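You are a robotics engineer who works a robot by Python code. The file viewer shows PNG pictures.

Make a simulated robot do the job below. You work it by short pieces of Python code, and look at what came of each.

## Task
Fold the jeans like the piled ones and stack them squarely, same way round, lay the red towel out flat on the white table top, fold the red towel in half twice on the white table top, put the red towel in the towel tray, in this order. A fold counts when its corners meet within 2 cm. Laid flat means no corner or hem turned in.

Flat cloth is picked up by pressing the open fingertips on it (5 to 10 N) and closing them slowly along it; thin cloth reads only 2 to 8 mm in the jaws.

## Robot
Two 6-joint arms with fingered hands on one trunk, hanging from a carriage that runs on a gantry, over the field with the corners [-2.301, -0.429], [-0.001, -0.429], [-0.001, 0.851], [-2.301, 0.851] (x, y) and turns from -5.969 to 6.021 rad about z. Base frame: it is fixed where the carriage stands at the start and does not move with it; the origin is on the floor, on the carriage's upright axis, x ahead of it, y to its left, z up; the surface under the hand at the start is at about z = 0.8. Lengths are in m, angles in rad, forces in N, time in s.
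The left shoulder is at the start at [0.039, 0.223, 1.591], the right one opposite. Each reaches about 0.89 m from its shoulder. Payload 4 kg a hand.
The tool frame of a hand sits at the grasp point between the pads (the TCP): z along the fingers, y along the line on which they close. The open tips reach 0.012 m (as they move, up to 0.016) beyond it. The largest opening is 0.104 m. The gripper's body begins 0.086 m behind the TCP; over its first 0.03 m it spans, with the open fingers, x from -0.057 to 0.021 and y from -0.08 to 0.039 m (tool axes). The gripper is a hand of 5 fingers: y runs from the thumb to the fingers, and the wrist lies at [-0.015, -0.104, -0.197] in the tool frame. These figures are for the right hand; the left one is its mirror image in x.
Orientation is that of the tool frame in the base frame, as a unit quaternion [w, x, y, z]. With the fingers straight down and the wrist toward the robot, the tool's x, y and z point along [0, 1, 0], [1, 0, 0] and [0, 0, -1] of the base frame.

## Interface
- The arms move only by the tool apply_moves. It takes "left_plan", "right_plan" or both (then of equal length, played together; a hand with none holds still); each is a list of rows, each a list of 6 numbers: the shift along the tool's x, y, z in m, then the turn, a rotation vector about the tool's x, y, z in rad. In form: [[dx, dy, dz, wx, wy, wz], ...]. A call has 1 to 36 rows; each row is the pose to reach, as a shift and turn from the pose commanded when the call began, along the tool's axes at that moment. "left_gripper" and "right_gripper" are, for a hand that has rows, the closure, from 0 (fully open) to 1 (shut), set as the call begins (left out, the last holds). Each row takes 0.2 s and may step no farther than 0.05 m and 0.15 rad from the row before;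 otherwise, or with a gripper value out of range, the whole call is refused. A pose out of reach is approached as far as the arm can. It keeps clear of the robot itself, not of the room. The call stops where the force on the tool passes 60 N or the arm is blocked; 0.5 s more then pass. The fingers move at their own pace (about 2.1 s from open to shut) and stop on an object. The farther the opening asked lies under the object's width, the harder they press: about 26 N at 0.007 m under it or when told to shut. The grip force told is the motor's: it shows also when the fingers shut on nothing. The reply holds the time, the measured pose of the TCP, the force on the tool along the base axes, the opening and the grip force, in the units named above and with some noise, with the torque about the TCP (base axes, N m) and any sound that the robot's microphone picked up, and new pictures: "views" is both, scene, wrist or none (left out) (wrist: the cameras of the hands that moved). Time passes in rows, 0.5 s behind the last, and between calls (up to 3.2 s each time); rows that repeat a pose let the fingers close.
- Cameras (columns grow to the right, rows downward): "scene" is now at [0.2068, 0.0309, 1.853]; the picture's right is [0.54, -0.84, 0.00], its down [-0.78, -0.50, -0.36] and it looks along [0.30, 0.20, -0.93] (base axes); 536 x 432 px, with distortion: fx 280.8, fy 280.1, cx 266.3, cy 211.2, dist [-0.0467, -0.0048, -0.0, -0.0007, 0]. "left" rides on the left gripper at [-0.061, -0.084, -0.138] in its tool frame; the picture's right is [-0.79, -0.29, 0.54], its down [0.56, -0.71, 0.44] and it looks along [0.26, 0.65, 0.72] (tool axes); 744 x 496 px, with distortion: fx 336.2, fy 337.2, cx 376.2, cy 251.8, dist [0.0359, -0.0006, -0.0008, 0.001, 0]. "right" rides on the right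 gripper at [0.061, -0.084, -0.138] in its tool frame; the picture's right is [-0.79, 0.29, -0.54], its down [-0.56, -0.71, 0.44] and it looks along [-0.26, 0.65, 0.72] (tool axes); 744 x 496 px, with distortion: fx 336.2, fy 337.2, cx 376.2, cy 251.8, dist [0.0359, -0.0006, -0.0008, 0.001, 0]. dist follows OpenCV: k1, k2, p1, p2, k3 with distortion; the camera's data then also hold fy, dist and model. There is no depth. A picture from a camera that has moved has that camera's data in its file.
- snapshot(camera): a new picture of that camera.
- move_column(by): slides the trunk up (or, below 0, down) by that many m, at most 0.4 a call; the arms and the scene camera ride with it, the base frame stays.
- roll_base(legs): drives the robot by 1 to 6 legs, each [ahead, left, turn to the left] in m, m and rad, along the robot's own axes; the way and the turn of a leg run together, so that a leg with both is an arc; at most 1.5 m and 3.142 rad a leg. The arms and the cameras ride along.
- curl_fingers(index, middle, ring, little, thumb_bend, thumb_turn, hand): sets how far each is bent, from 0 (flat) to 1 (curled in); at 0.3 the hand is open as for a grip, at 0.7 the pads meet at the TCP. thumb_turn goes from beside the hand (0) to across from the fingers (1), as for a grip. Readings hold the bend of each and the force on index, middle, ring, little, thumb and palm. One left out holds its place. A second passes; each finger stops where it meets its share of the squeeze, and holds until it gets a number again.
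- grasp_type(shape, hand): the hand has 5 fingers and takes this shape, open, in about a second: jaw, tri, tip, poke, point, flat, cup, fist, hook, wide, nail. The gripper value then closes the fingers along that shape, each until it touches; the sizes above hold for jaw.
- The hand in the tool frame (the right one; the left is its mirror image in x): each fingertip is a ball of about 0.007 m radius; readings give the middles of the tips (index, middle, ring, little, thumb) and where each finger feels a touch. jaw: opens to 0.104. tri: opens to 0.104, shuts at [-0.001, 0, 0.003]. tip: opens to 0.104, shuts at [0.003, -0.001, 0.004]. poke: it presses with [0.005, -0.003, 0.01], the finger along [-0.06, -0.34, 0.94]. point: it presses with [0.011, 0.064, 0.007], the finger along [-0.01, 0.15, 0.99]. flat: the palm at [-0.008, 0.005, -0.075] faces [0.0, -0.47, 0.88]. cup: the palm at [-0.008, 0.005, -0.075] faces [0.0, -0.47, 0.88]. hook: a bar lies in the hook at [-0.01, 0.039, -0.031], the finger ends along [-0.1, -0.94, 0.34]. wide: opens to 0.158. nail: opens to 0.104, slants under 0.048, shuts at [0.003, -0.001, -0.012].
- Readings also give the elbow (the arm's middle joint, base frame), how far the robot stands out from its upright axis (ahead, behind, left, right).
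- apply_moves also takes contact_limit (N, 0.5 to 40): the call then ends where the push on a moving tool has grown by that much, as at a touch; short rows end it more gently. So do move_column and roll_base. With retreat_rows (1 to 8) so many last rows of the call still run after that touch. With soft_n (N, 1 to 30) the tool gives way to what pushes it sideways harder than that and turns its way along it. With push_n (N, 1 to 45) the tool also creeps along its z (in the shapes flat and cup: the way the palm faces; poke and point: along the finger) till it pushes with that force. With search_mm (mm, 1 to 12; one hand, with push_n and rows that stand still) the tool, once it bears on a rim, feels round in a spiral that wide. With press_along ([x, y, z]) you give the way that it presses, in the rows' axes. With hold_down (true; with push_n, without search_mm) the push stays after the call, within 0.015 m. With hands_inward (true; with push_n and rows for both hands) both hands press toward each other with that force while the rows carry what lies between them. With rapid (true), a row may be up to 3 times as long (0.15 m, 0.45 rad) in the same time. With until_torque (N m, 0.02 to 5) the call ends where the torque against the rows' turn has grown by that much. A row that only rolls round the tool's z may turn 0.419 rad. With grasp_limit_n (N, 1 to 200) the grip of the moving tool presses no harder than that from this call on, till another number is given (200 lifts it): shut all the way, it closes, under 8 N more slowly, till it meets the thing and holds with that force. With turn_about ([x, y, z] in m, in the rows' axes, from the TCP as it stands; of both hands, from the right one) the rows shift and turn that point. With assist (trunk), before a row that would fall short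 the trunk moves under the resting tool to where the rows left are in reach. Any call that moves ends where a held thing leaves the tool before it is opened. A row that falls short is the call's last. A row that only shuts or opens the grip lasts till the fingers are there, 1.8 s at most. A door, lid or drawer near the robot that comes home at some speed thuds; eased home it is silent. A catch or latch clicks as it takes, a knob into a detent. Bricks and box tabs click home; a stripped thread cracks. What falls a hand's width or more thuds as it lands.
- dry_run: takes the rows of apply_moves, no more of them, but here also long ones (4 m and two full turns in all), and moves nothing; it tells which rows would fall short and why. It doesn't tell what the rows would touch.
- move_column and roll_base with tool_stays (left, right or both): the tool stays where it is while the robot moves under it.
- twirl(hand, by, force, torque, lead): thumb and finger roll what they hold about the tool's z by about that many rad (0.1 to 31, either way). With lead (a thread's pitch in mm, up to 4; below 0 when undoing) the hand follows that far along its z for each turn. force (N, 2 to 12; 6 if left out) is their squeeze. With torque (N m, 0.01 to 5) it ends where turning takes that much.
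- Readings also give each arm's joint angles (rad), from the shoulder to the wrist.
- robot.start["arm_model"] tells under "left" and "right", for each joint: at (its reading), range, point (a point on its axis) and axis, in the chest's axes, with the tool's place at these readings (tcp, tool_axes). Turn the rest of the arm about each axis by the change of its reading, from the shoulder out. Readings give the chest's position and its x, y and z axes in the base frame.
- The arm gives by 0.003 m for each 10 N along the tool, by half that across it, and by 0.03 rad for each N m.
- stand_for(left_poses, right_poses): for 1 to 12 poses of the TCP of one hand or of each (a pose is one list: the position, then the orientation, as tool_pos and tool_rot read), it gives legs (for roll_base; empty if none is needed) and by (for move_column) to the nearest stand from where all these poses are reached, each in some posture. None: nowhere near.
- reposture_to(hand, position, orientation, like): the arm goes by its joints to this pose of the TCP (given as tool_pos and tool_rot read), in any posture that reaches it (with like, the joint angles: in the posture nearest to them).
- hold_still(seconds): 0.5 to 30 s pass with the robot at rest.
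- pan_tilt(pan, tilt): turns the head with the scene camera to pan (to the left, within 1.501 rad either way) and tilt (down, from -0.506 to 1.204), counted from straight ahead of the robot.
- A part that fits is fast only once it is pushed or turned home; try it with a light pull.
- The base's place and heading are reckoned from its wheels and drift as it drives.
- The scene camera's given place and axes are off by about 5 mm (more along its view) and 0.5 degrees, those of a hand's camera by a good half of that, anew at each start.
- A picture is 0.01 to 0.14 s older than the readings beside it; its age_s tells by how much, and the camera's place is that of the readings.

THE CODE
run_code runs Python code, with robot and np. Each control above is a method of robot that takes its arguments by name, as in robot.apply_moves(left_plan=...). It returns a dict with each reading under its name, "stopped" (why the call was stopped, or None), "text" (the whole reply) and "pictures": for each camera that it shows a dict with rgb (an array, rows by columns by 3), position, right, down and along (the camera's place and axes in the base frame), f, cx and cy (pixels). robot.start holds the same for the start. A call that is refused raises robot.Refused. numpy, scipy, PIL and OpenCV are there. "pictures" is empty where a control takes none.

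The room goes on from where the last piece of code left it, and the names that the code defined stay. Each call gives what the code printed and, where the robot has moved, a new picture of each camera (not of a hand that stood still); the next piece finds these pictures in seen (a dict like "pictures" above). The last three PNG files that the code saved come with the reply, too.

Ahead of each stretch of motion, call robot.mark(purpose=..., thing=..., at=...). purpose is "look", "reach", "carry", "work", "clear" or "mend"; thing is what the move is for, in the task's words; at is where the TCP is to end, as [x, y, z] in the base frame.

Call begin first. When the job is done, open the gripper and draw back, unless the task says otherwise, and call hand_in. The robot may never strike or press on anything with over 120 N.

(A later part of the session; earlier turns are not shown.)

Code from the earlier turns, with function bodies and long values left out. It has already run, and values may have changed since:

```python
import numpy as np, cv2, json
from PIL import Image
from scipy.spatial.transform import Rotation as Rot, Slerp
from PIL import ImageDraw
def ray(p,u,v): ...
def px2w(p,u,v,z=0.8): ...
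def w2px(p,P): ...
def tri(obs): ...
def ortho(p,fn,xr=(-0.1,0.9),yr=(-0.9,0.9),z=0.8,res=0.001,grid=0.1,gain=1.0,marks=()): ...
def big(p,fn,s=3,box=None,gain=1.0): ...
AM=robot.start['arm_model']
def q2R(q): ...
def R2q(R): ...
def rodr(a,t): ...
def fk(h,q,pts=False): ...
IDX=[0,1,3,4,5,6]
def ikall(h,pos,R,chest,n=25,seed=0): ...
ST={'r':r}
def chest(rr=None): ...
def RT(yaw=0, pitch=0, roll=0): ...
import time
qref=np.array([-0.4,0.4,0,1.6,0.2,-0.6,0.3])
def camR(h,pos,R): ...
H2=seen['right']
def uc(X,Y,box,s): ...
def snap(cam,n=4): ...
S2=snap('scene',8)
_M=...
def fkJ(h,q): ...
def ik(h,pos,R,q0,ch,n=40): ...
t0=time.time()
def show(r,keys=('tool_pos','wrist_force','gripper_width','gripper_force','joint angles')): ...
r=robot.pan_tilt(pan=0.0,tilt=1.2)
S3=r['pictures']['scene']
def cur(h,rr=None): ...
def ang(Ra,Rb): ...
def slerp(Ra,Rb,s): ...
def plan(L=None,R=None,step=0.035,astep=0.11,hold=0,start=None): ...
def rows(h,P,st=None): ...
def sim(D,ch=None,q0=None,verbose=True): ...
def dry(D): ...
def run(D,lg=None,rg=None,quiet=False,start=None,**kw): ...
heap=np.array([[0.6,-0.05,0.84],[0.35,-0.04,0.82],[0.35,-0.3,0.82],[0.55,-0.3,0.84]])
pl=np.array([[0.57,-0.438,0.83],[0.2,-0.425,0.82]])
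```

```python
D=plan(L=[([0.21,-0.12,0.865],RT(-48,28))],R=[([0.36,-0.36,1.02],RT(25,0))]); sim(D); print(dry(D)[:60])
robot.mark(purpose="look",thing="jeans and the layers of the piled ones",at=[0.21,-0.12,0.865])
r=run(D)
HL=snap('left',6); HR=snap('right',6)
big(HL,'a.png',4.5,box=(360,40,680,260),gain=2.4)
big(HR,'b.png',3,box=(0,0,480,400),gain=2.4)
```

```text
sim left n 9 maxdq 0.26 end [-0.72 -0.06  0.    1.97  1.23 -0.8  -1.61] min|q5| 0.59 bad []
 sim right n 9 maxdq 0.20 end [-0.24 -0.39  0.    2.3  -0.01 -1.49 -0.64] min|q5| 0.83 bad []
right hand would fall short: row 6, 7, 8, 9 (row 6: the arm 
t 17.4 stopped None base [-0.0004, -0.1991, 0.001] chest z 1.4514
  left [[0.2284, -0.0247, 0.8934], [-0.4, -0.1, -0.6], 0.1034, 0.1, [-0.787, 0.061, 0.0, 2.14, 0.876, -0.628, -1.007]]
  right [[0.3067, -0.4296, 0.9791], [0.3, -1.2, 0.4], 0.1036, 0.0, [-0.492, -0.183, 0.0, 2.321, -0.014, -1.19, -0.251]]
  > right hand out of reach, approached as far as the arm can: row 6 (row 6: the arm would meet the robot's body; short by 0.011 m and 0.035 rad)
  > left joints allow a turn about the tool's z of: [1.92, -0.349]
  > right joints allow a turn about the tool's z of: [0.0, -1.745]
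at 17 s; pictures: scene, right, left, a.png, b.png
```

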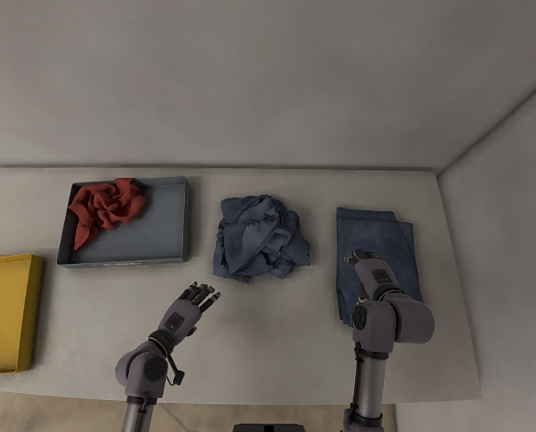

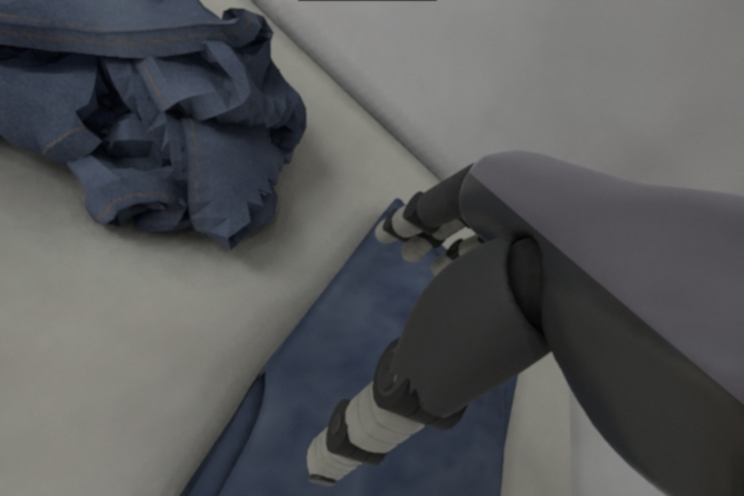

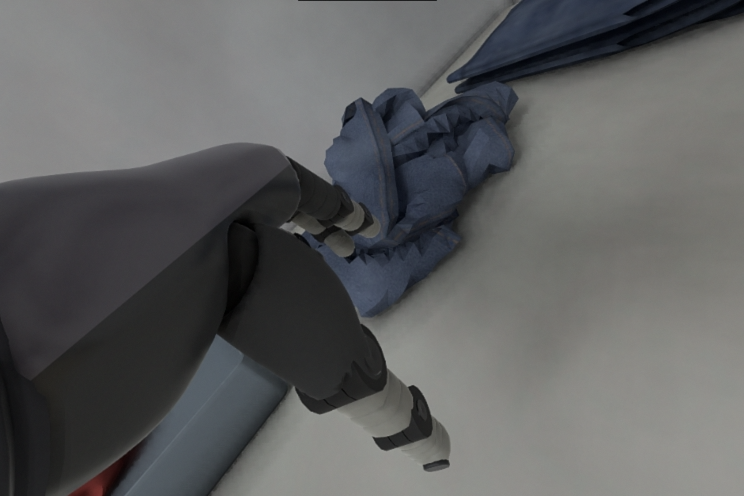

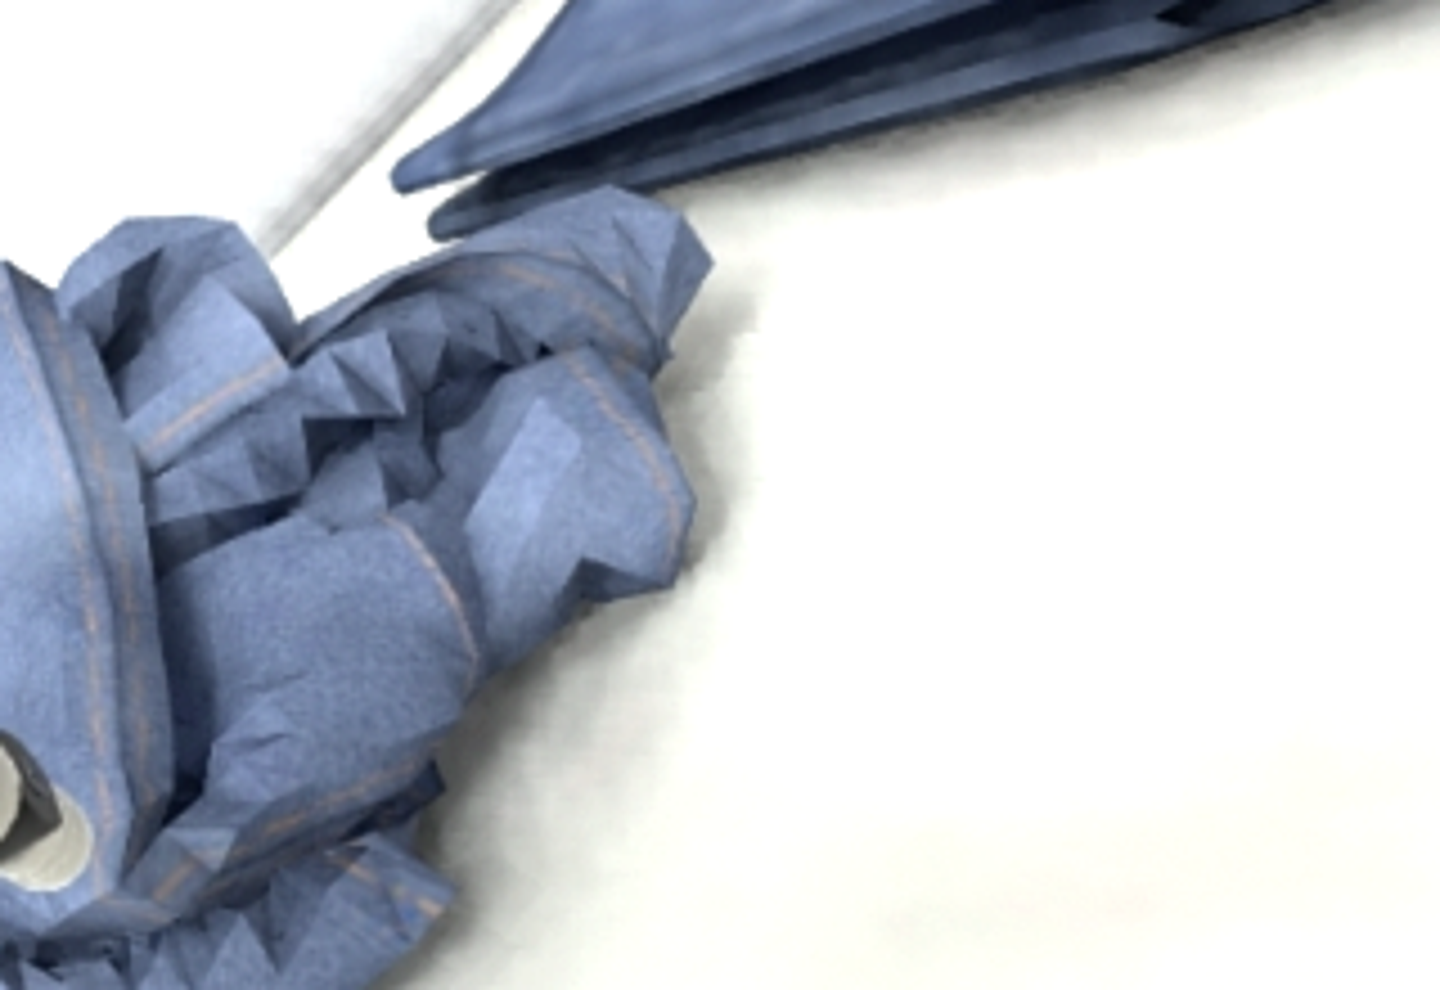

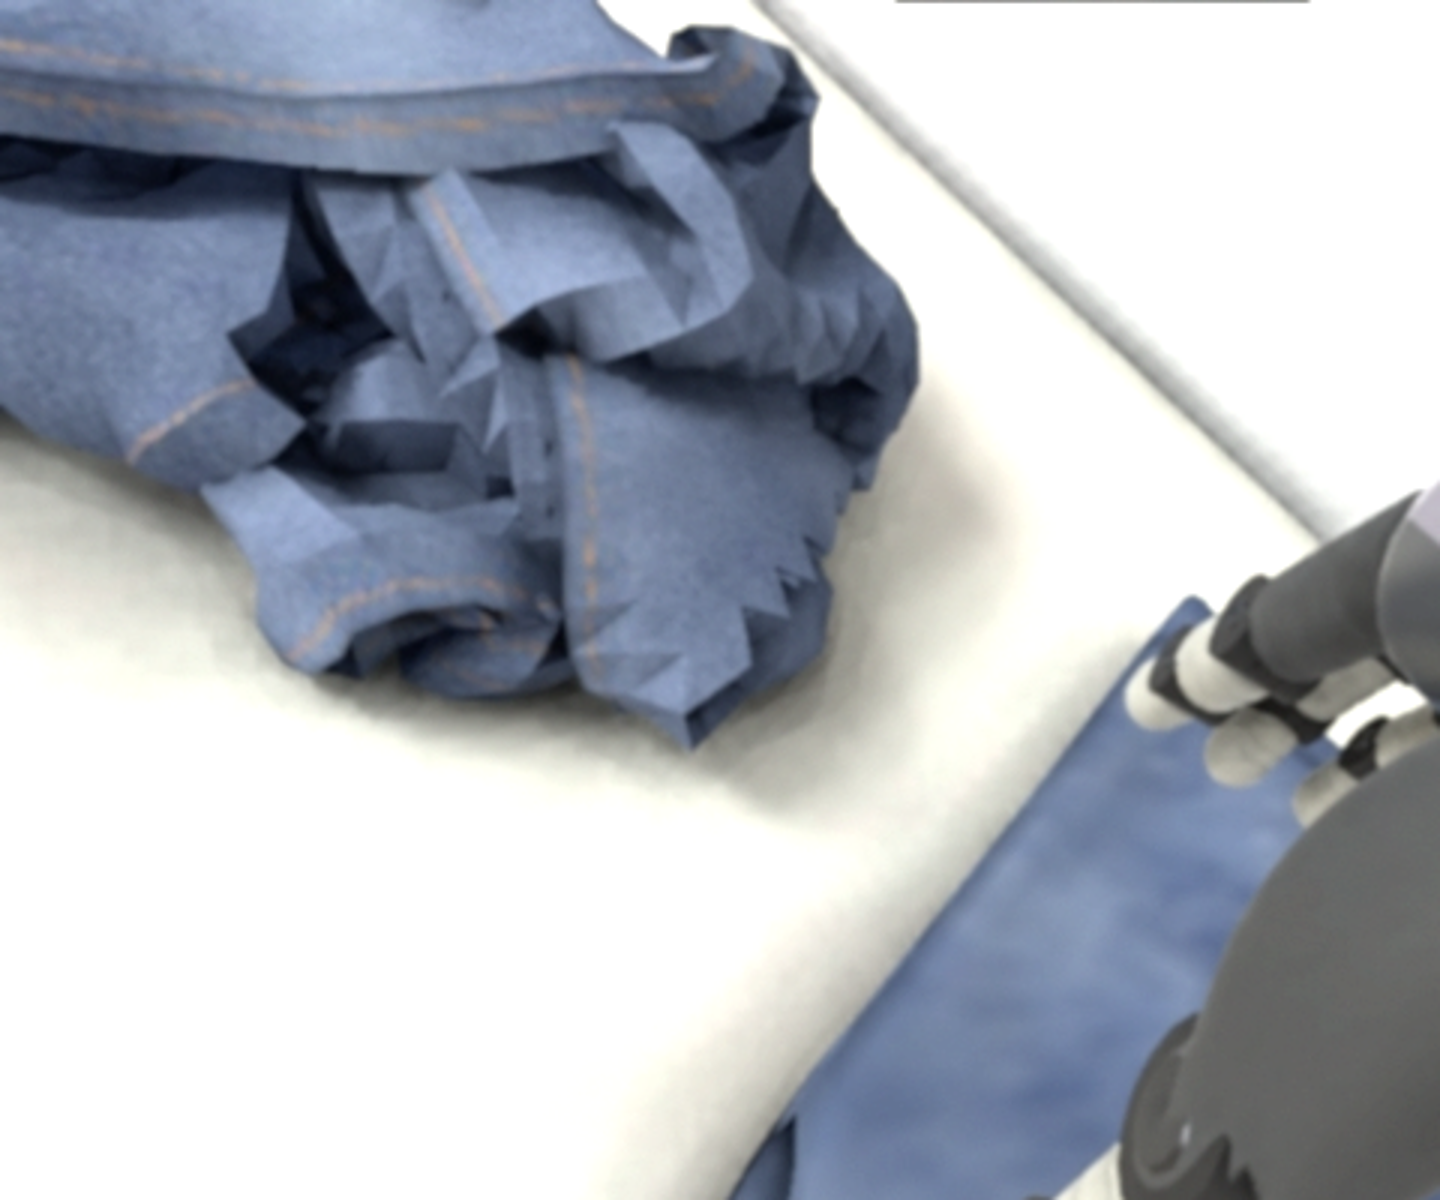

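```python
def go(L=None,R=None,step=0.035,astep=0.11,hold=0,force=False,**kw):
    D=plan(L,R,step,astep,hold); ok,_=sim(D,verbose=False); d=dry(D)
    if not force and not d.startswith('every row is in reach'):
        sim(D); print('NOT RUN:',d[:700]); return None
    if not ok: sim(D)
    return run(D,**kw)
r=go(L=[([0.2,-0.13,0.86],RT(-52,28))])
HL2=snap('left',6)
I=Image.fromarray(np.clip((HL2['rgb']/255.)**0.7*255*1.6,0,255).astype(np.uint8))
I=I.resize((I.width*5,I.height*5),Image.BICUBIC).rotate(-22,center=(480*5,150*5),resample=Image.BICUBIC).crop((330*5,90*5,650*5,220*5)); I.save('a.png')
```

```text
t 18.6 stopped None base [-0.0004, -0.1991, 0.001] chest z 1.4514
  left [[0.2004, -0.1313, 0.8579], [-0.2, -1.1, 0.3], 0.1034, 0.0, [-0.714, -0.066, 0.0, 1.948, 1.225, -0.864, -1.66]]
  right [[0.3065, -0.43, 0.9791], [0.5, -0.1, -0.3], 0.1036, 0.0, [-0.492, -0.183, 0.0, 2.321, -0.014, -1.19, -0.25]]
  > left joints allow a turn about the tool's z of: [1.222, -0.349]
at 19 s; pictures: scene, left, a.png
```

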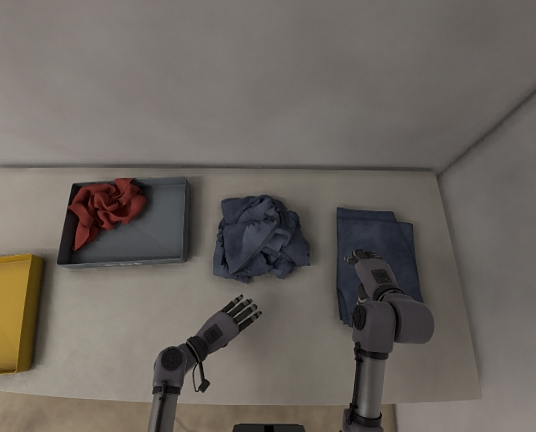

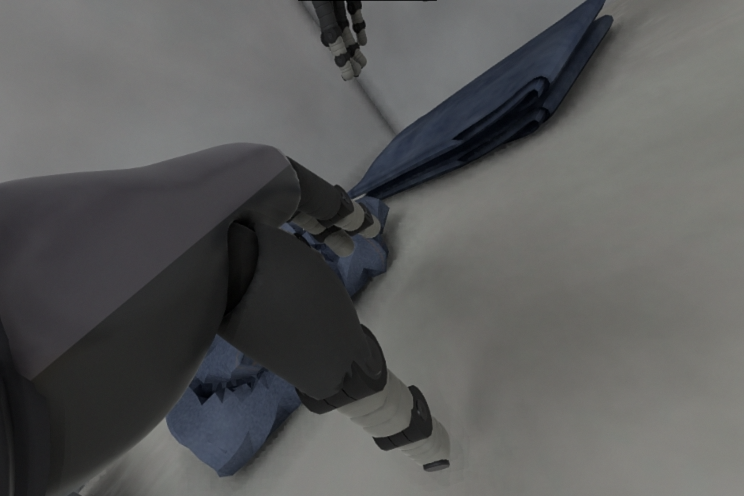

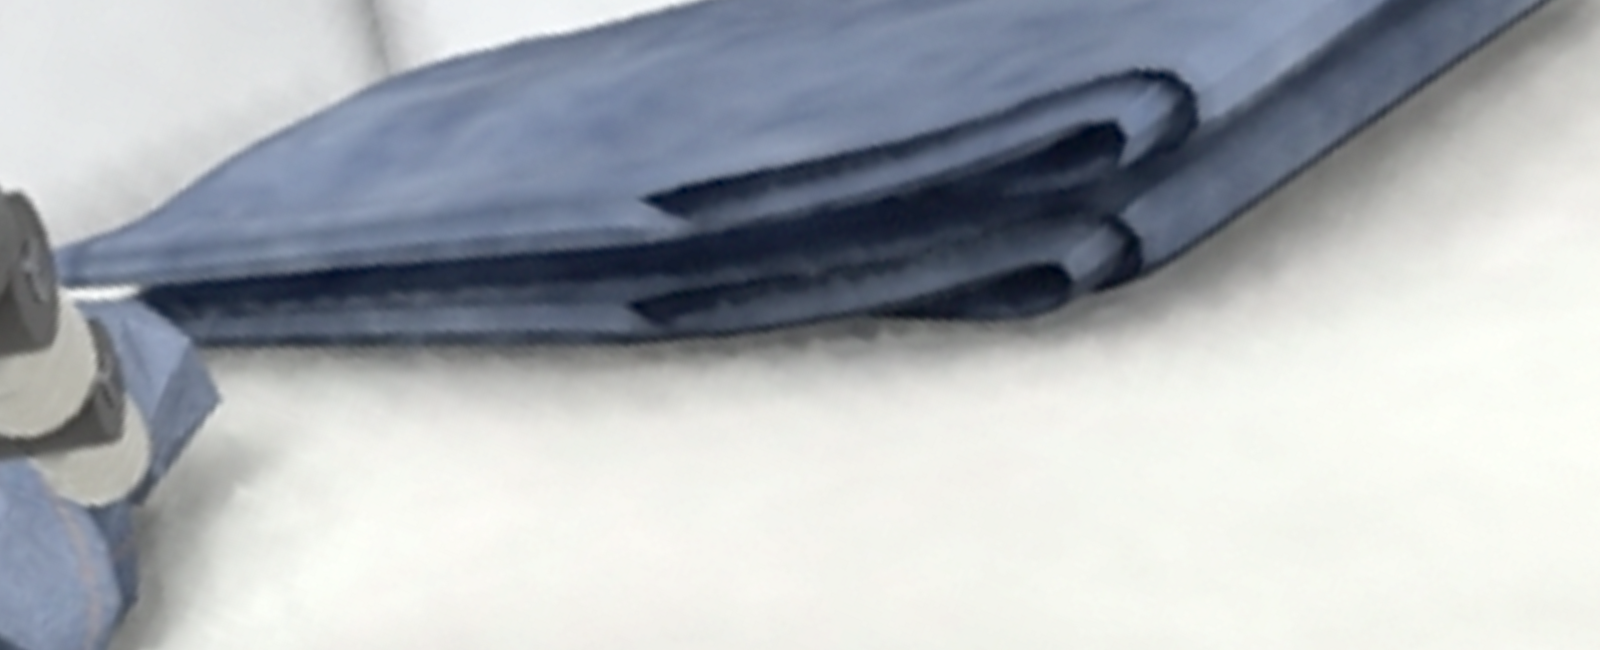

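```python
def snapf(cam,n=12):
    ps=[robot.snapshot(camera=cam) for i in range(n)]
    ps=[(p['pictures'][cam] if 'pictures' in p else p) for p in ps]
    print('noise',np.std([p['rgb'].astype(float) for p in ps],0).mean())
    return np.mean([p['rgb'] for p in ps],0)
a=snapf('left',16)
g=a.mean(2); g=np.clip((g-5)/45,0,1)**0.8*255
I=Image.fromarray(g.astype(np.uint8)); s=10
I=I.resize((I.width*s,I.height*s),Image.BICUBIC).rotate(-28,center=(500*s,125*s),resample=Image.BICUBIC).crop((425*s,85*s,585*s,165*s)); I.save('a.png')
g=HL['rgb'].mean(2); g=np.clip((g-5)/70,0,1)**0.8*255
Image.fromarray(g.astype(np.uint8)).crop((430,0,744,110)).resize((314*5,550),Image.BICUBIC).save('b.png')
g=H2['rgb'].mean(2); g=np.clip((g-30)/60,0,1)*255
Image.fromarray(g.astype(np.uint8)).crop((290,130,390,260)).resize((700,910),Image.BICUBIC).save('c.png')
```

```text
noise 4.452797772452837
at 19 s; pictures: a.png, b.png, c.png
```

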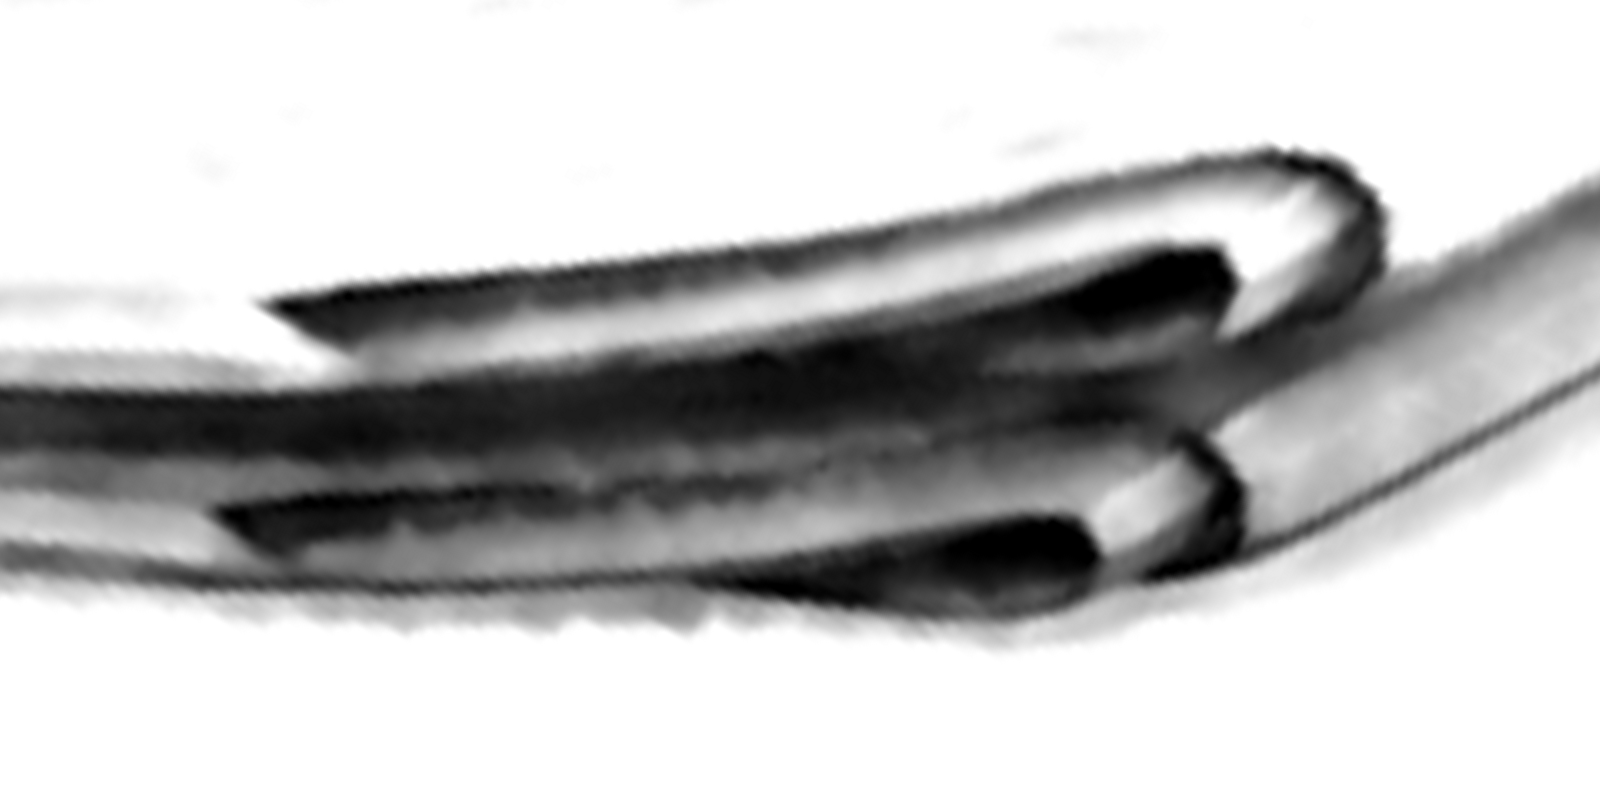

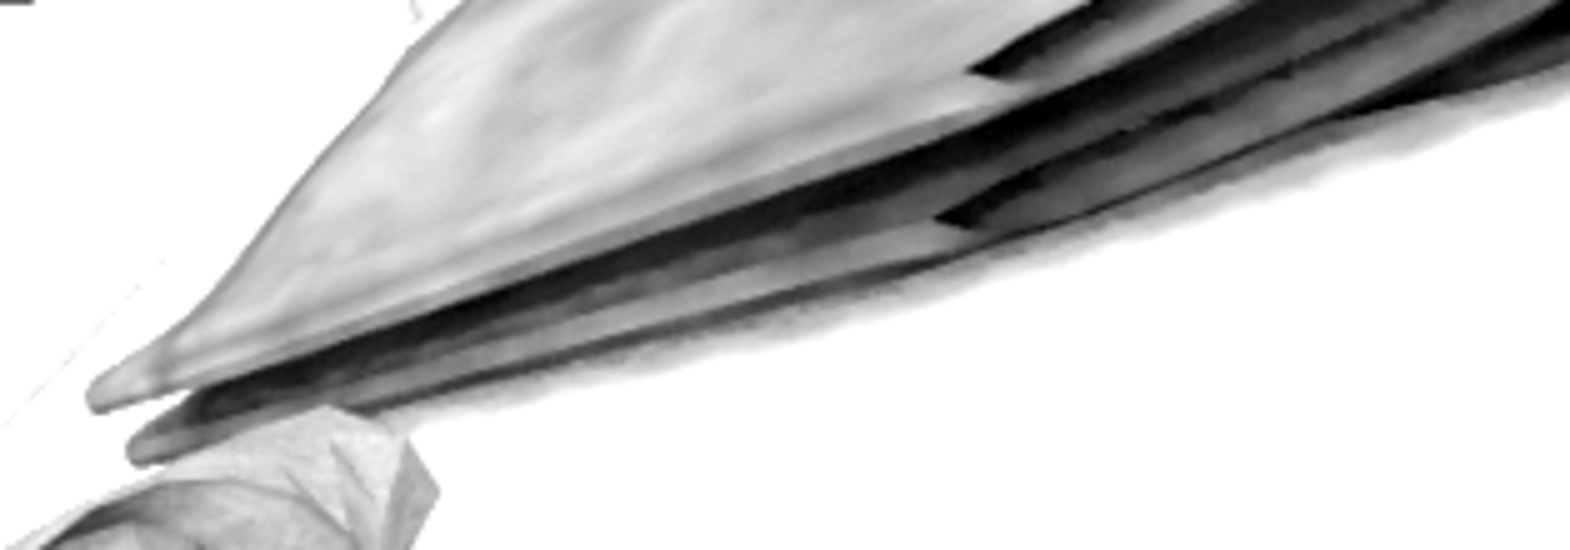

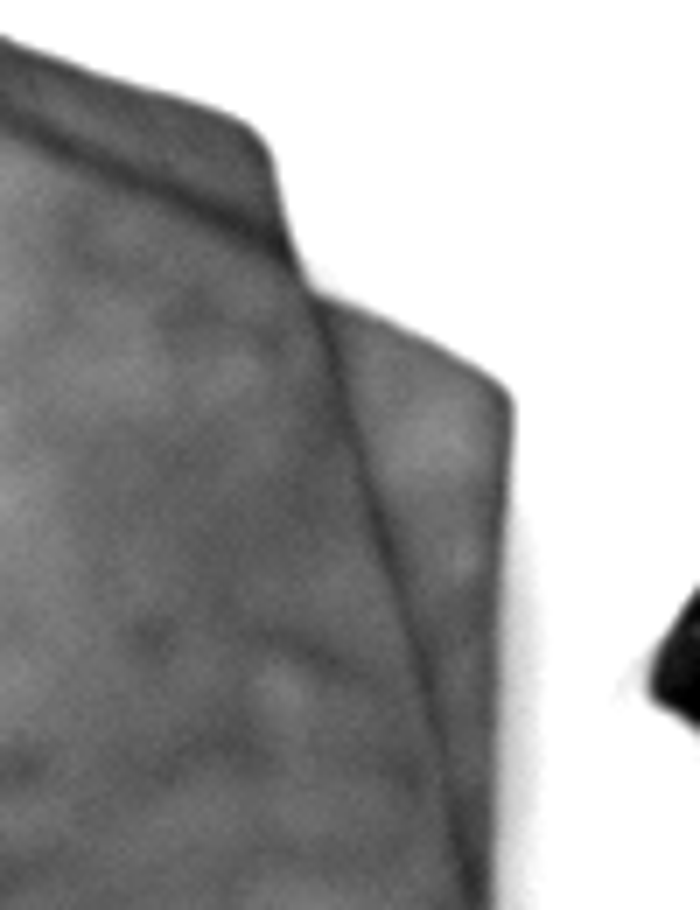

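```python
def gam(p,g=0.7,k=1.5): 
    o=dict(p); o['rgb']=np.clip((p['rgb']/255.)**g*255*k,0,255).astype(np.uint8); return o
def crop(p,fn,box,s,g=0.7,k=1.5,tick=20,pts=()):
    I=Image.fromarray(gam(p,g,k)['rgb']).crop(box); I=I.resize((int(I.width*s),int(I.height*s)),Image.BICUBIC); d=ImageDraw.Draw(I)
    for u in range((box[0]//tick+1)*tick,box[2],tick): X=(u+.5-box[0])*s; d.line([(X,0),(X,8)],fill=(255,0,0)); d.text((X+2,8),str(u),fill=(255,0,0))
    for v in range((box[1]//tick+1)*tick,box[3],tick): Y=(v+.5-box[1])*s; d.line([(0,Y),(8,Y)],fill=(255,0,0)); d.text((10,Y-5),str(v),fill=(255,0,0))
    for P in pts:
        u,v=w2px(p,P); X=(u+.5-box[0])*s;Y=(v+.5-box[1])*s; d.ellipse([X-4,Y-4,X+4,Y+4],outline=(0,255,0))
    if fn: I.save(fn)
    return I
S3=snap('scene',6)
c3=w2px(S3,[0.35,-0.09,0.84]); c2=uc(568,925,(210,190),11); e3=w2px(S3,[0.52,-0.228,0.84])
print(c3,tri([(S3,*c3),(S2,*c2)]),tri([(S3,*c3),(HL,386,243)]))
print(tri([(S3,*e3),(HR,238,19)]))
crop(HL,'a.png',(290,70,530,330),4.5)
crop(S3,'b.png',(205,185,320,290),10,tick=10)
```

```text
[230.721 273.204] (array([ 0.345, -0.093,  0.866]), [0.0005077068046350233, 0.0005077068046349888]) (array([ 0.348, -0.092,  0.851]), [0.0009854845589230361, 0.000985484558922967])
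(array([ 0.486, -0.224,  0.935]), [0.0011960174738750158, 0.0011960174738751474])
at 19 s; pictures: a.png, b.png
```

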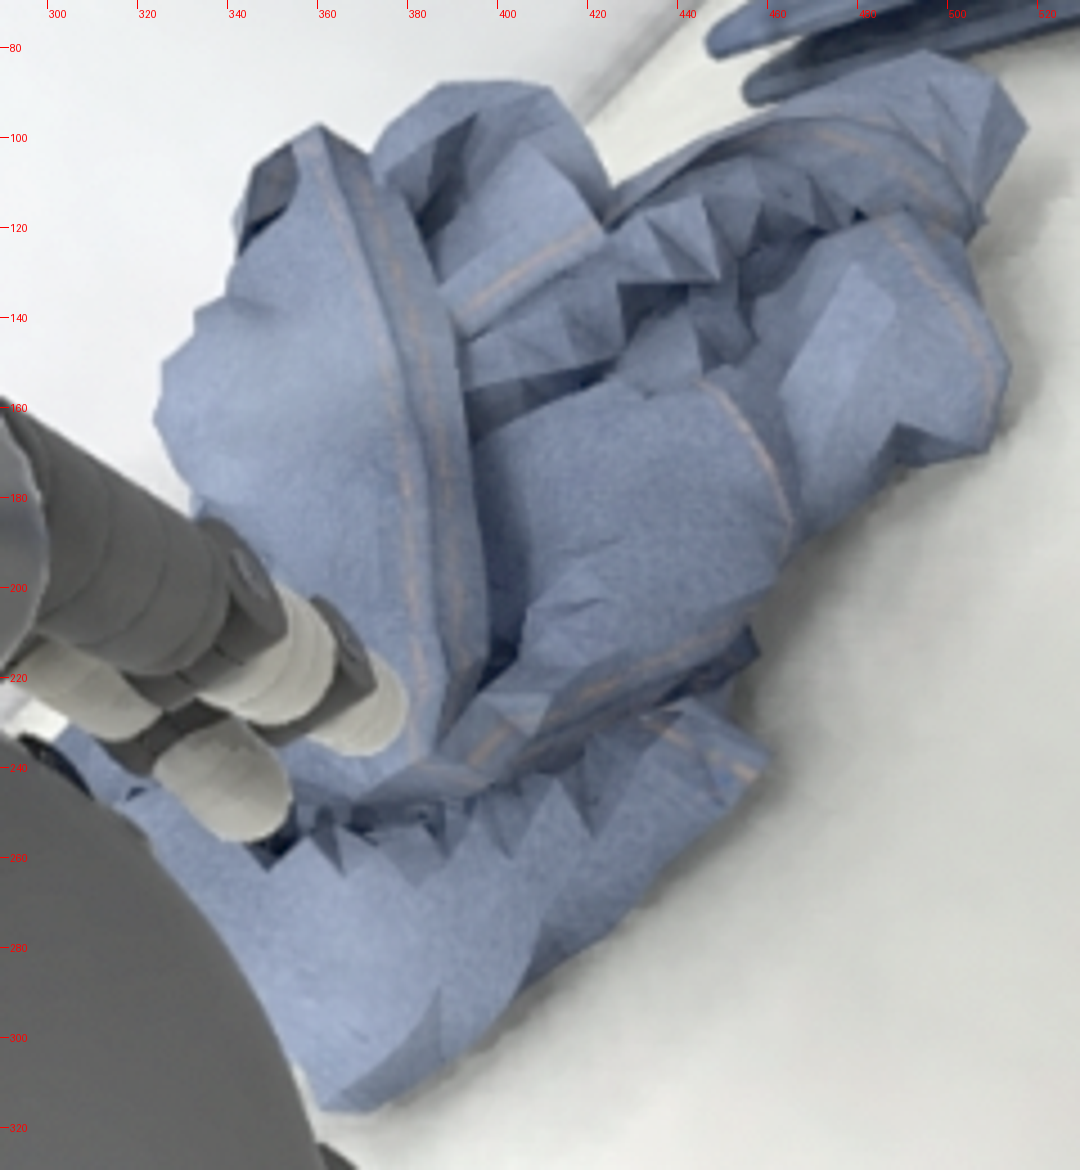

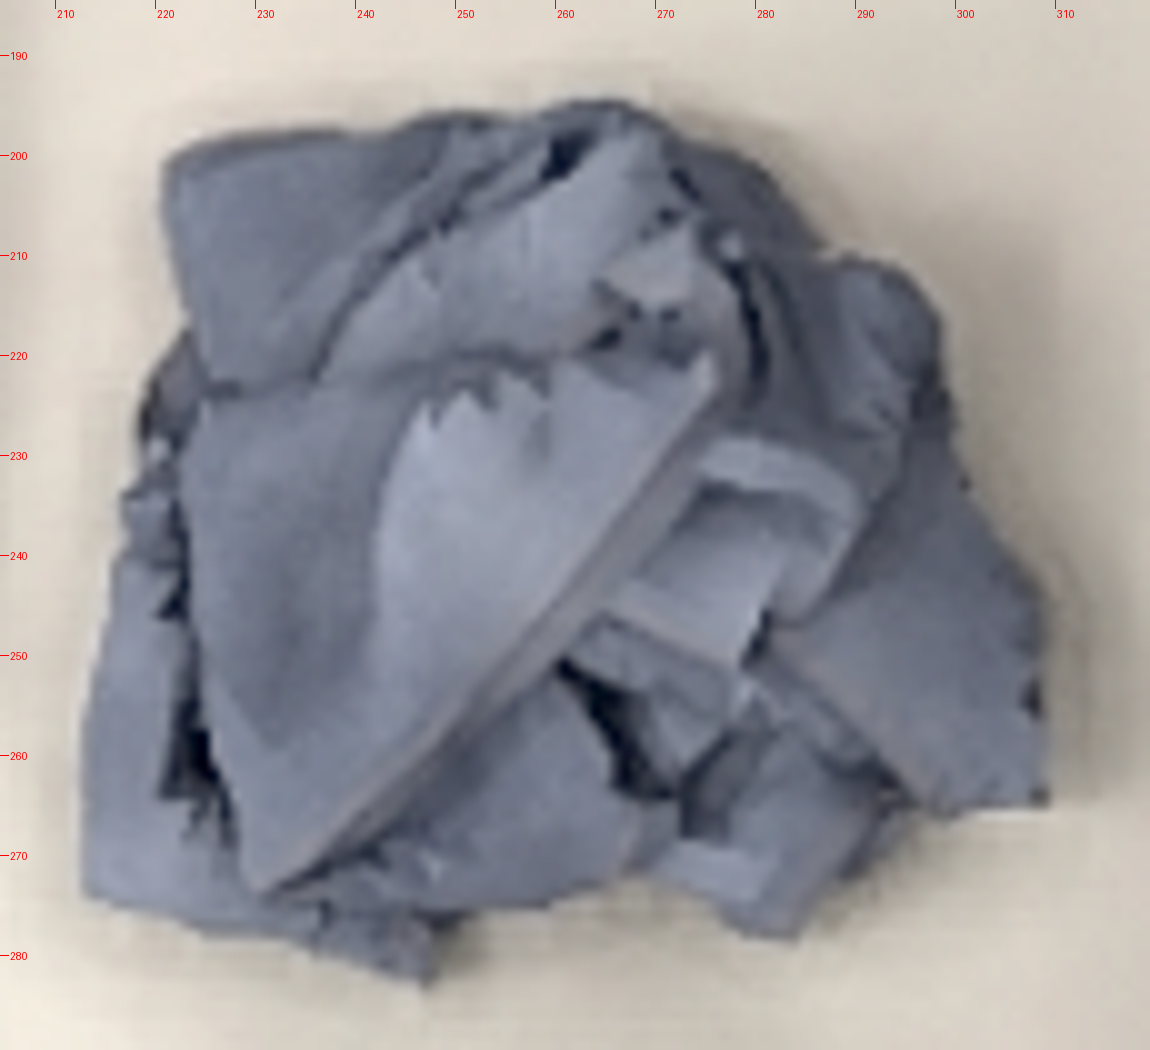

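```python
def tricurve(pa,ptsa,pb,poly):
    poly=np.array(poly,float); dense=np.concatenate([np.linspace(poly[i],poly[i+1],30) for i in range(len(poly)-1)])
    out=[]
    for a in ptsa:
        best=min((tri([(pa,*a),(pb,*b)]) for b in dense),key=lambda t:t[1][0]); out.append(np.r_[best[0],best[1][0]])
    return np.array(out)
print(tricurve(S3,[(236,268.5),(243,261.5),(250,253.5),(257,245),(264,236.5),(271,228)],HL,[(387,238),(386,200),(384,165),(377,135),(368,112),(360,98)]))
print(tricurve(HL,[(385,190),(384,165),(377,135),(368,112)],HR,[(0,23),(50,27),(100,32),(150,29),(200,24),(238,21)]))
print('lower piece',tri([(HL,445,154),(HR,83,126)]),tri([(HL,465,186),(HR,44,152)]),tri([(HL,424,121),(HR,164,109)]))
```

```text
[[ 0.363 -0.107  0.851  0.   ]
 [ 0.384 -0.128  0.854  0.   ]
 [ 0.408 -0.149  0.856  0.   ]
 [ 0.435 -0.171  0.856  0.   ]
 [ 0.463 -0.192  0.855  0.   ]
 [ 0.489 -0.215  0.861  0.   ]]
[[ 0.378 -0.136  0.875  0.002]
 [ 0.381 -0.154  0.891  0.   ]
 [ 0.415 -0.185  0.907  0.   ]
 [ 0.443 -0.207  0.924  0.   ]]
lower piece (array([ 0.363, -0.206,  0.859]), [0.0014205054139539662, 0.0014205054139538468]) (array([ 0.344, -0.193,  0.829]), [0.0015624899162772375, 0.0015624899162771716]) (array([ 0.402, -0.234,  0.885]), [0.0012207995542676503, 0.0012207995542677203])
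at 19 s; pictures: none, as the robot has not moved
```

```python
def Rz(a): return Rot.from_euler('z',a).as_matrix()
def tocur(p,R_,base):
    """pose (p,R) seen from hypothetical stand base=(x,y,heading,chest z) -> same relative pose at the present stand"""
    cp,cR=chest(); B=Rz(base[2]); o=np.array([base[0],base[1],base[3]])
    return cp+cR@(B.T@(np.array(p,float)-o)), cR@B.T@R_
def test(base,L=None,R=None,v=True):
    f=lambda W: None if W is None else [tocur(p,R_,base) for p,R_ in W]
    D=plan(f(L),f(R),step=0.05,astep=0.15); ok,q=sim(D,verbose=v); d=dry(D).split('\n')[0]
    if v: print('  ',d[:260])
    return ok and d.startswith('every row')
for by in (-0.02,0.03,0.08,0.13):
    print(by); test((0,by,0,1.4514),R=[([0.39,-0.17,0.96],RT(45)),([0.405,-0.15,0.885],RT(45)),([0.42,-0.2,1.05],RT(35,15)),([0.45,-0.25,1.35],RT(20,60))])
```

```text
-0.02
 sim right n 16 maxdq 0.17 end [-0.21  0.51  0.    2.51  0.25 -0.64  0.33] min|q5| 0.64 bad [(12, 0.03), (13, 0.057), (14, 0.074), (15, 0.08)]
   right hand would fall short: row 6, 13, 14, 15, 16 (row 6: the arm would meet the robot's body; short by 0.047 m and 0.0 rad; another posture of the arm reaches the last pose; with assist the robot looks for a place from which the rows are in reach)
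0.03
 sim right n 16 maxdq 0.66 end [-0.35  0.86  0.    2.48 -0.17 -0.31  0.94] min|q5| 0.29 bad [(13, 0.007), (14, 0.032), (15, 0.042)]
   right hand would fall short: row 14, 15, 16 (row 14: the arm can't take that pose from this posture; short by 0.008 m and 0.017 rad; the last pose is in reach with the trunk moved by 0.1 m; with assist the robot looks for a place from which the rows are in rea
0.08
 sim right n 16 maxdq 0.80 end [-0.34  1.    0.    2.31 -0.52 -0.22  1.39] min|q5| 0.09 bad [(12, 0.037), (13, 0.055), (14, 0.067), (15, 0.075)]
   right hand would fall short: row 13, 14, 15, 16 (row 13: the arm can't take that pose from this posture; short by 0.043 m and 0.122 rad; the last pose is in reach with the trunk moved by 0.15 m; with assist the robot looks for a place from which the rows are i
0.13
 sim right n 16 maxdq 0.63 end [-0.25  1.01  0.    2.22 -0.25 -0.22  1.19] min|q5| 0.05 bad [(11, 0.037), (12, 0.065), (13, 0.084), (14, 0.095), (15, 0.102)]
   right hand would fall short: row 12, 13, 14, 15, 16 (row 12: the arm can't take that pose from this posture; short by 0.043 m and 0.122 rad; the last pose is in reach with the trunk moved by -0.4 m; with assist the robot looks for a place from which the rows a
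at 19 s; pictures: scene
```

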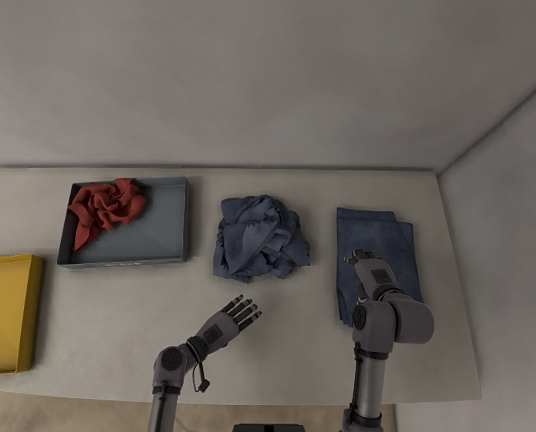

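```python
ch=(np.zeros(3),np.eye(3))
def reachable(h,p,R_,seeds=((-0.4,0.4,0,1.6,0.2,-0.6,0.3),(0.8,0.1,0,1.6,0.0,-1.0,0.0))):
    for s in seeds:
        q,e=ik(h,p,R_,s,ch,n=30)
        if e<2e-3 and q[5]<-0.15: return q
for yaw,y in ((0,-0.22),(30,-0.22)):
    print('yaw',yaw,'y',y,' x=.3 .4 .5 .6 .7 .8; digits: pitch/15 that work')
    for z in (0.3,0.15,0,-0.15,-0.3,-0.45,-0.6):
        print('%5.2f '%z+' '.join('%-9s'%''.join(str(k) for k in range(8) if reachable('right',[x,y,z],RT(yaw,15*k)) is not None) for x in (0.3,0.4,0.5,0.6,0.7,0.8)))
```

```text
yaw 0 y -0.22  x=.3 .4 .5 .6 .7 .8; digits: pitch/15 that work
 0.30           5         4567      1234567   234567    3456     
 0.15                     47        234567    0123456   2345     
 0.00                               23456     012345    12345    
-0.15                     1245      012345    01234     01234    
-0.30           04        01234     01234     0123      123      
-0.45 012       012       012       012       012                
-0.60 01        01        01        01                           
yaw 30 y -0.22  x=.3 .4 .5 .6 .7 .8; digits: pitch/15 that work
 0.30 4         456       34567     1234567   234567    4567     
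 0.15                     34567     234567    1234567   34567    
 0.00                     2356      23456     01234567  1234567  
-0.15                     1234      123456    0123456   123456   
-0.30           03        01234     0123456   0123456   1234     
-0.45 012       01234     012345    012345    01234              
-0.60 01234     01234     01234     012
at 19 s; pictures: none, as the robot has not moved
```

```python
G=np.array([0.405,-0.15,0.885])
robot.mark(purpose="reach",thing="jeans",at=G.tolist())
r=robot.roll_base(legs=[[0,0.25,0]]); ST['r']=r
r=go(L=[([0.25,0.38,0.96],RT(-15,0))],R=[([0.40,-0.16,0.955],RT(45))],rg=0.2)
crop(snap('right',3),'a.png',(100,100,560,496),2.5,pts=[G,[0.378,-0.136,0.875],[0.415,-0.185,0.907],[0.443,-0.207,0.924]])
```

```text
t 22.9 stopped None base [0.0011, 0.0495, 0.002] chest z 1.4511
  left [[0.2494, 0.3799, 0.9607], [-1.3, -1.1, 0.5], 0.1034, 0.1, [-0.845, 0.606, 0.0, 2.292, 0.276, -0.73, 0.204]]
  right [[0.3993, -0.1593, 0.9535], [-0.6, -0.4, -0.3], 0.0836, 0.0, [-0.126, 0.056, 0.0, 2.023, 0.489, -1.417, -0.721]]
  > left joints allow a turn about the tool's z of: [1.92, -1.396]
  > right joints allow a turn about the tool's z of: [0.524, -1.047]
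at 23 s; pictures: scene, right, left, a.png
```

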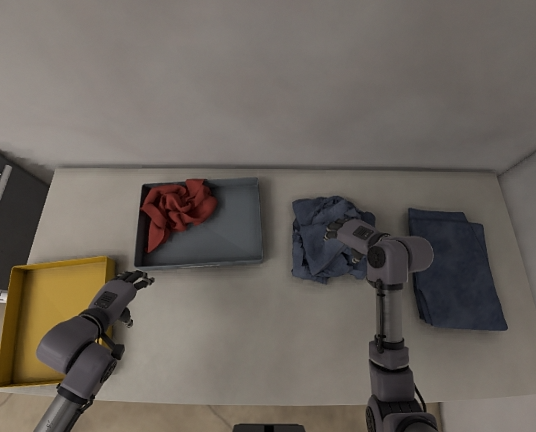

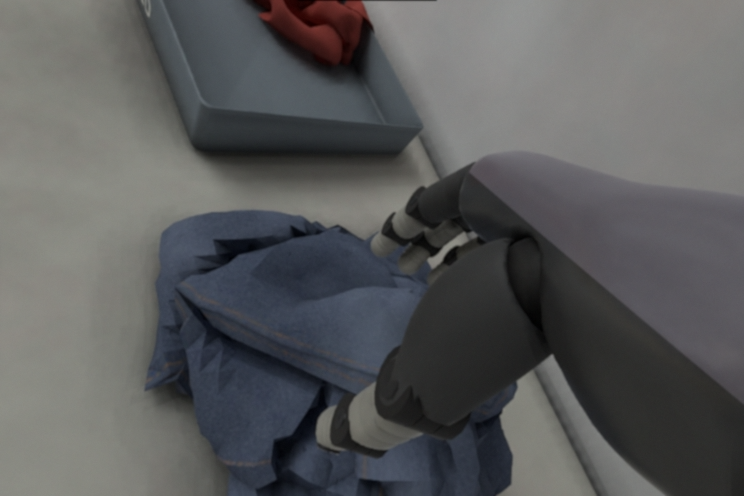

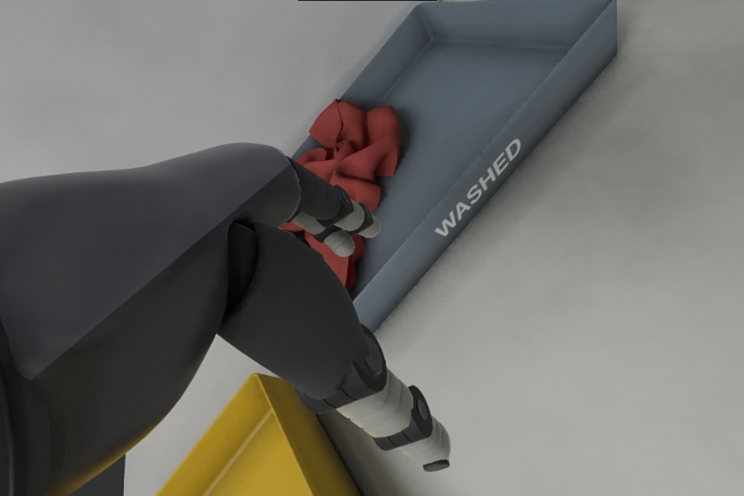

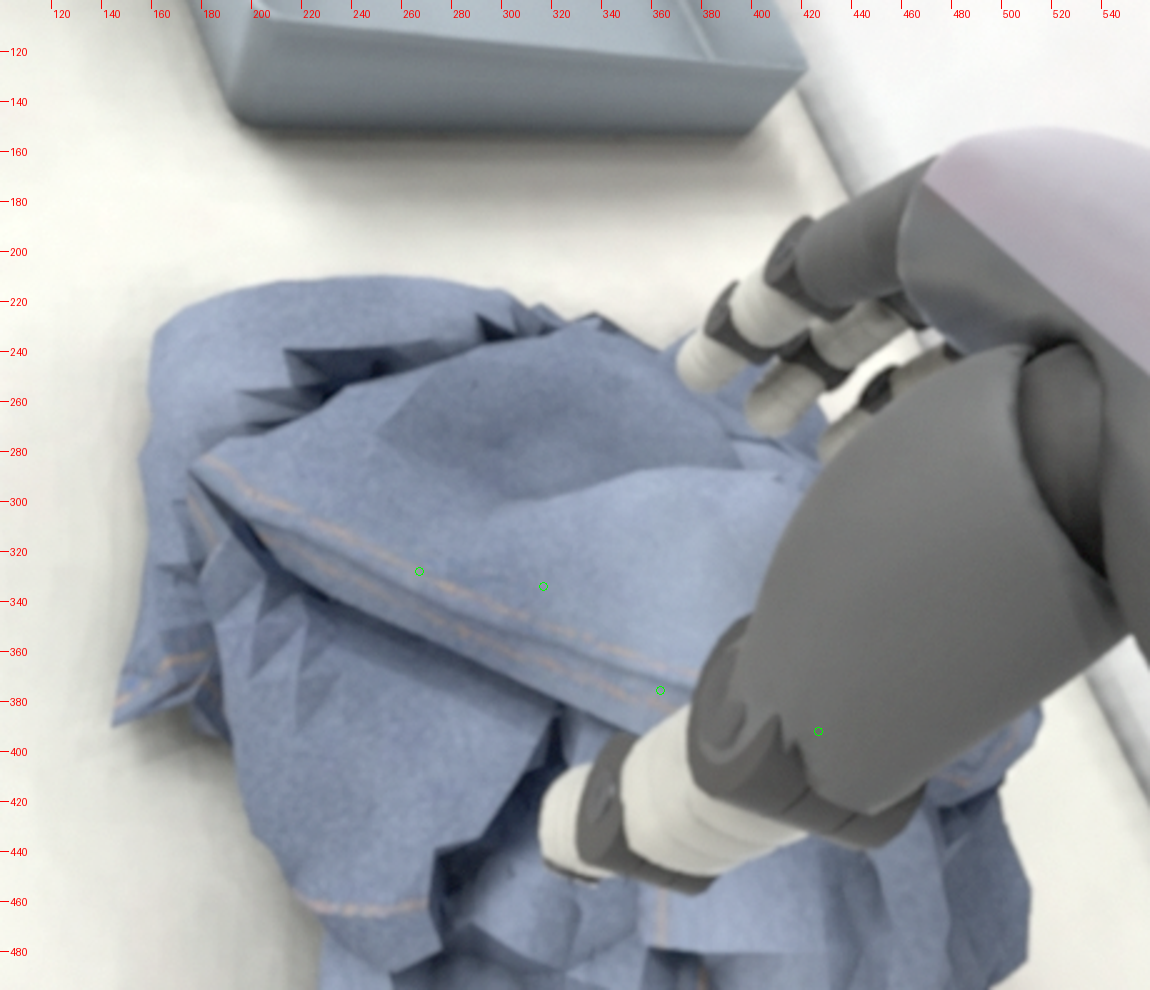

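```python
G=np.array([0.403,-0.152,0.878])
r=go(R=[(G,RT(45))],step=0.02,contact_limit=10)
p,R_=cur('right')
r=go(R=[(p,R_)],hold=2,rg=1.0); print(r['right_finger forces'],r['right_fingertips'])
robot.mark(purpose="carry",thing="jeans",at=[0.44,-0.17,1.05])
r=go(R=[([0.41,-0.16,0.96],RT(45,5)),([0.45,-0.18,1.06],RT(35,20))],step=0.025)
```

```text
t 26.4 stopped None base [0.0011, 0.0495, 0.002] chest z 1.4511
  left [[0.2494, 0.3798, 0.9604], [0.0, -1.1, 0.2], 0.1034, 0.1, [-0.843, 0.6, 0.0, 2.292, 0.272, -0.731, 0.197]]
  right [[0.403, -0.1523, 0.8798], [-0.7, -0.8, 0.5], 0.0836, 0.1, [-0.124, 0.021, 0.0, 1.787, 0.49, -1.208, -0.848]]
  > right joints allow a turn about the tool's z of: [0.698, -1.571]
t 29.1 stopped None base [0.0011, 0.0495, 0.002] chest z 1.4511
  left [[0.2495, 0.3798, 0.9605], [0.2, 0.6, 0.1], 0.1034, 0.1, [-0.843, 0.602, 0.0, 2.292, 0.274, -0.731, 0.197]]
  right [[0.4034, -0.1516, 0.8781], [-0.3, 1.4, 0.0], 0.008, 0.1, [-0.124, 0.021, 0.0, 1.785, 0.49, -1.206, -0.85]]
  > right joints allow a turn about the tool's z of: [0.698, -1.571]
[0.0, 0.0, 0.1, 0.1, 0.0, 0.0] [[0.0061, 0.0078, 0.0054], [-0.0099, 0.0096, 0.0046], [-0.0269, 0.0097, 0.0011], [-0.0462, 0.015, -0.0117], [-0.0001, -0.0159, 0.0032]]
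t 31.8 stopped None base [0.0011, 0.0495, 0.002] chest z 1.4511
  left [[0.2494, 0.3799, 0.9605], [-0.1, 0.0, -0.4], 0.1034, 0.1, [-0.845, 0.604, 0.0, 2.292, 0.272, -0.73, 0.201]]
  right [[0.4484, -0.1824, 1.0602], [0.0, 0.8, -0.5], 0.0001, 25.9, [-0.173, 0.34, 0.0, 2.213, 0.744, -1.07, -0.405]]
  > right joints allow a turn about the tool's z of: [0.873, -1.396]
at 32 s; pictures: scene, right
```

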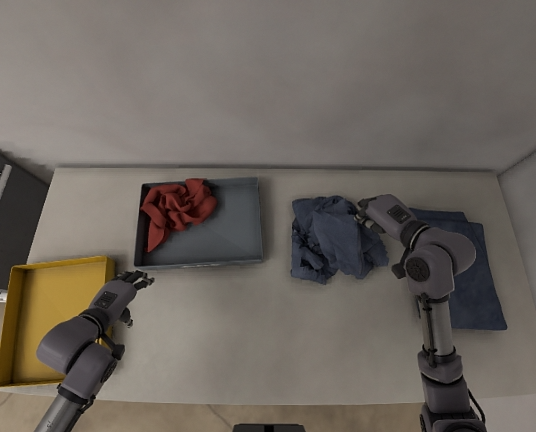

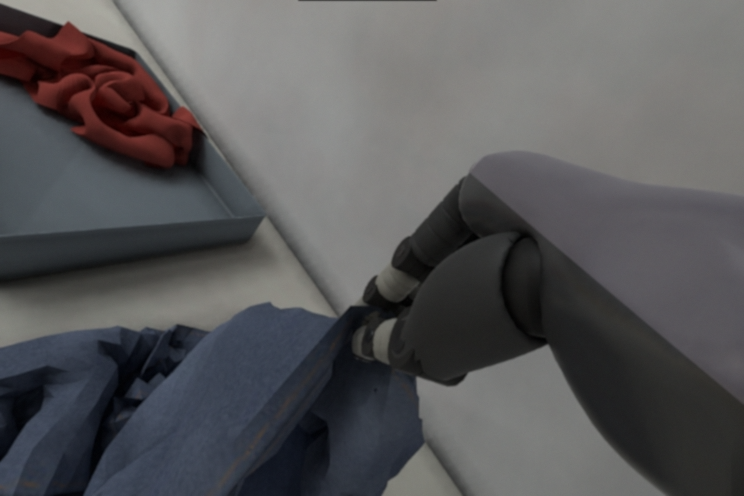

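```python
robot.mark(purpose="work",thing="jeans: lift to let them hang out",at=[0.38,-0.19,1.7])
r=robot.move_column(by=0.16); ST['r']=r
r=robot.roll_base(legs=[[-0.25,0,0]],tool_stays='right'); show(r)
r=go(R=[([0.42,-0.19,1.4],RT(32,40)),([0.42,-0.19,1.72],RT(30,62))],step=0.035)
r=robot.pan_tilt(pan=-0.35,tilt=0.8); ST['r']=r
big(gam(snap('scene',3)),'a.png',2.5)
```

```text
t 40.2 stopped None base [-0.2498, 0.043, -0.002] chest z 1.6109
  left [[-0.0019, 0.3802, 1.121], [0.1, -0.4, 0.2], 0.1034, 0.1, [-0.845, 0.602, 0.0, 2.292, 0.272, -0.73, 0.199]]
  right [[0.4502, -0.1821, 1.219], [0.0, 0.0, -1.7], 0.0001, 25.5, [0.614, 0.136, 0.0, 1.227, 0.749, -1.054, -0.745]]
t 43.7 stopped None base [-0.2499, 0.043, -0.002] chest z 1.6109
  left [[-0.0024, 0.3804, 1.1209], [0.0, 0.6, 0.2], 0.1034, 0.1, [-0.845, 0.602, 0.0, 2.292, 0.272, -0.73, 0.199]]
  right [[0.42, -0.1875, 1.7203], [0.9, -0.4, -5.7], 0.0001, 26.0, [0.953, 0.311, 0.0, 1.866, 0.843, -1.08, -0.098]]
  > right joints allow a turn about the tool's z of: [2.094, -1.745]
at 45 s; pictures: scene, right, left, a.png
```

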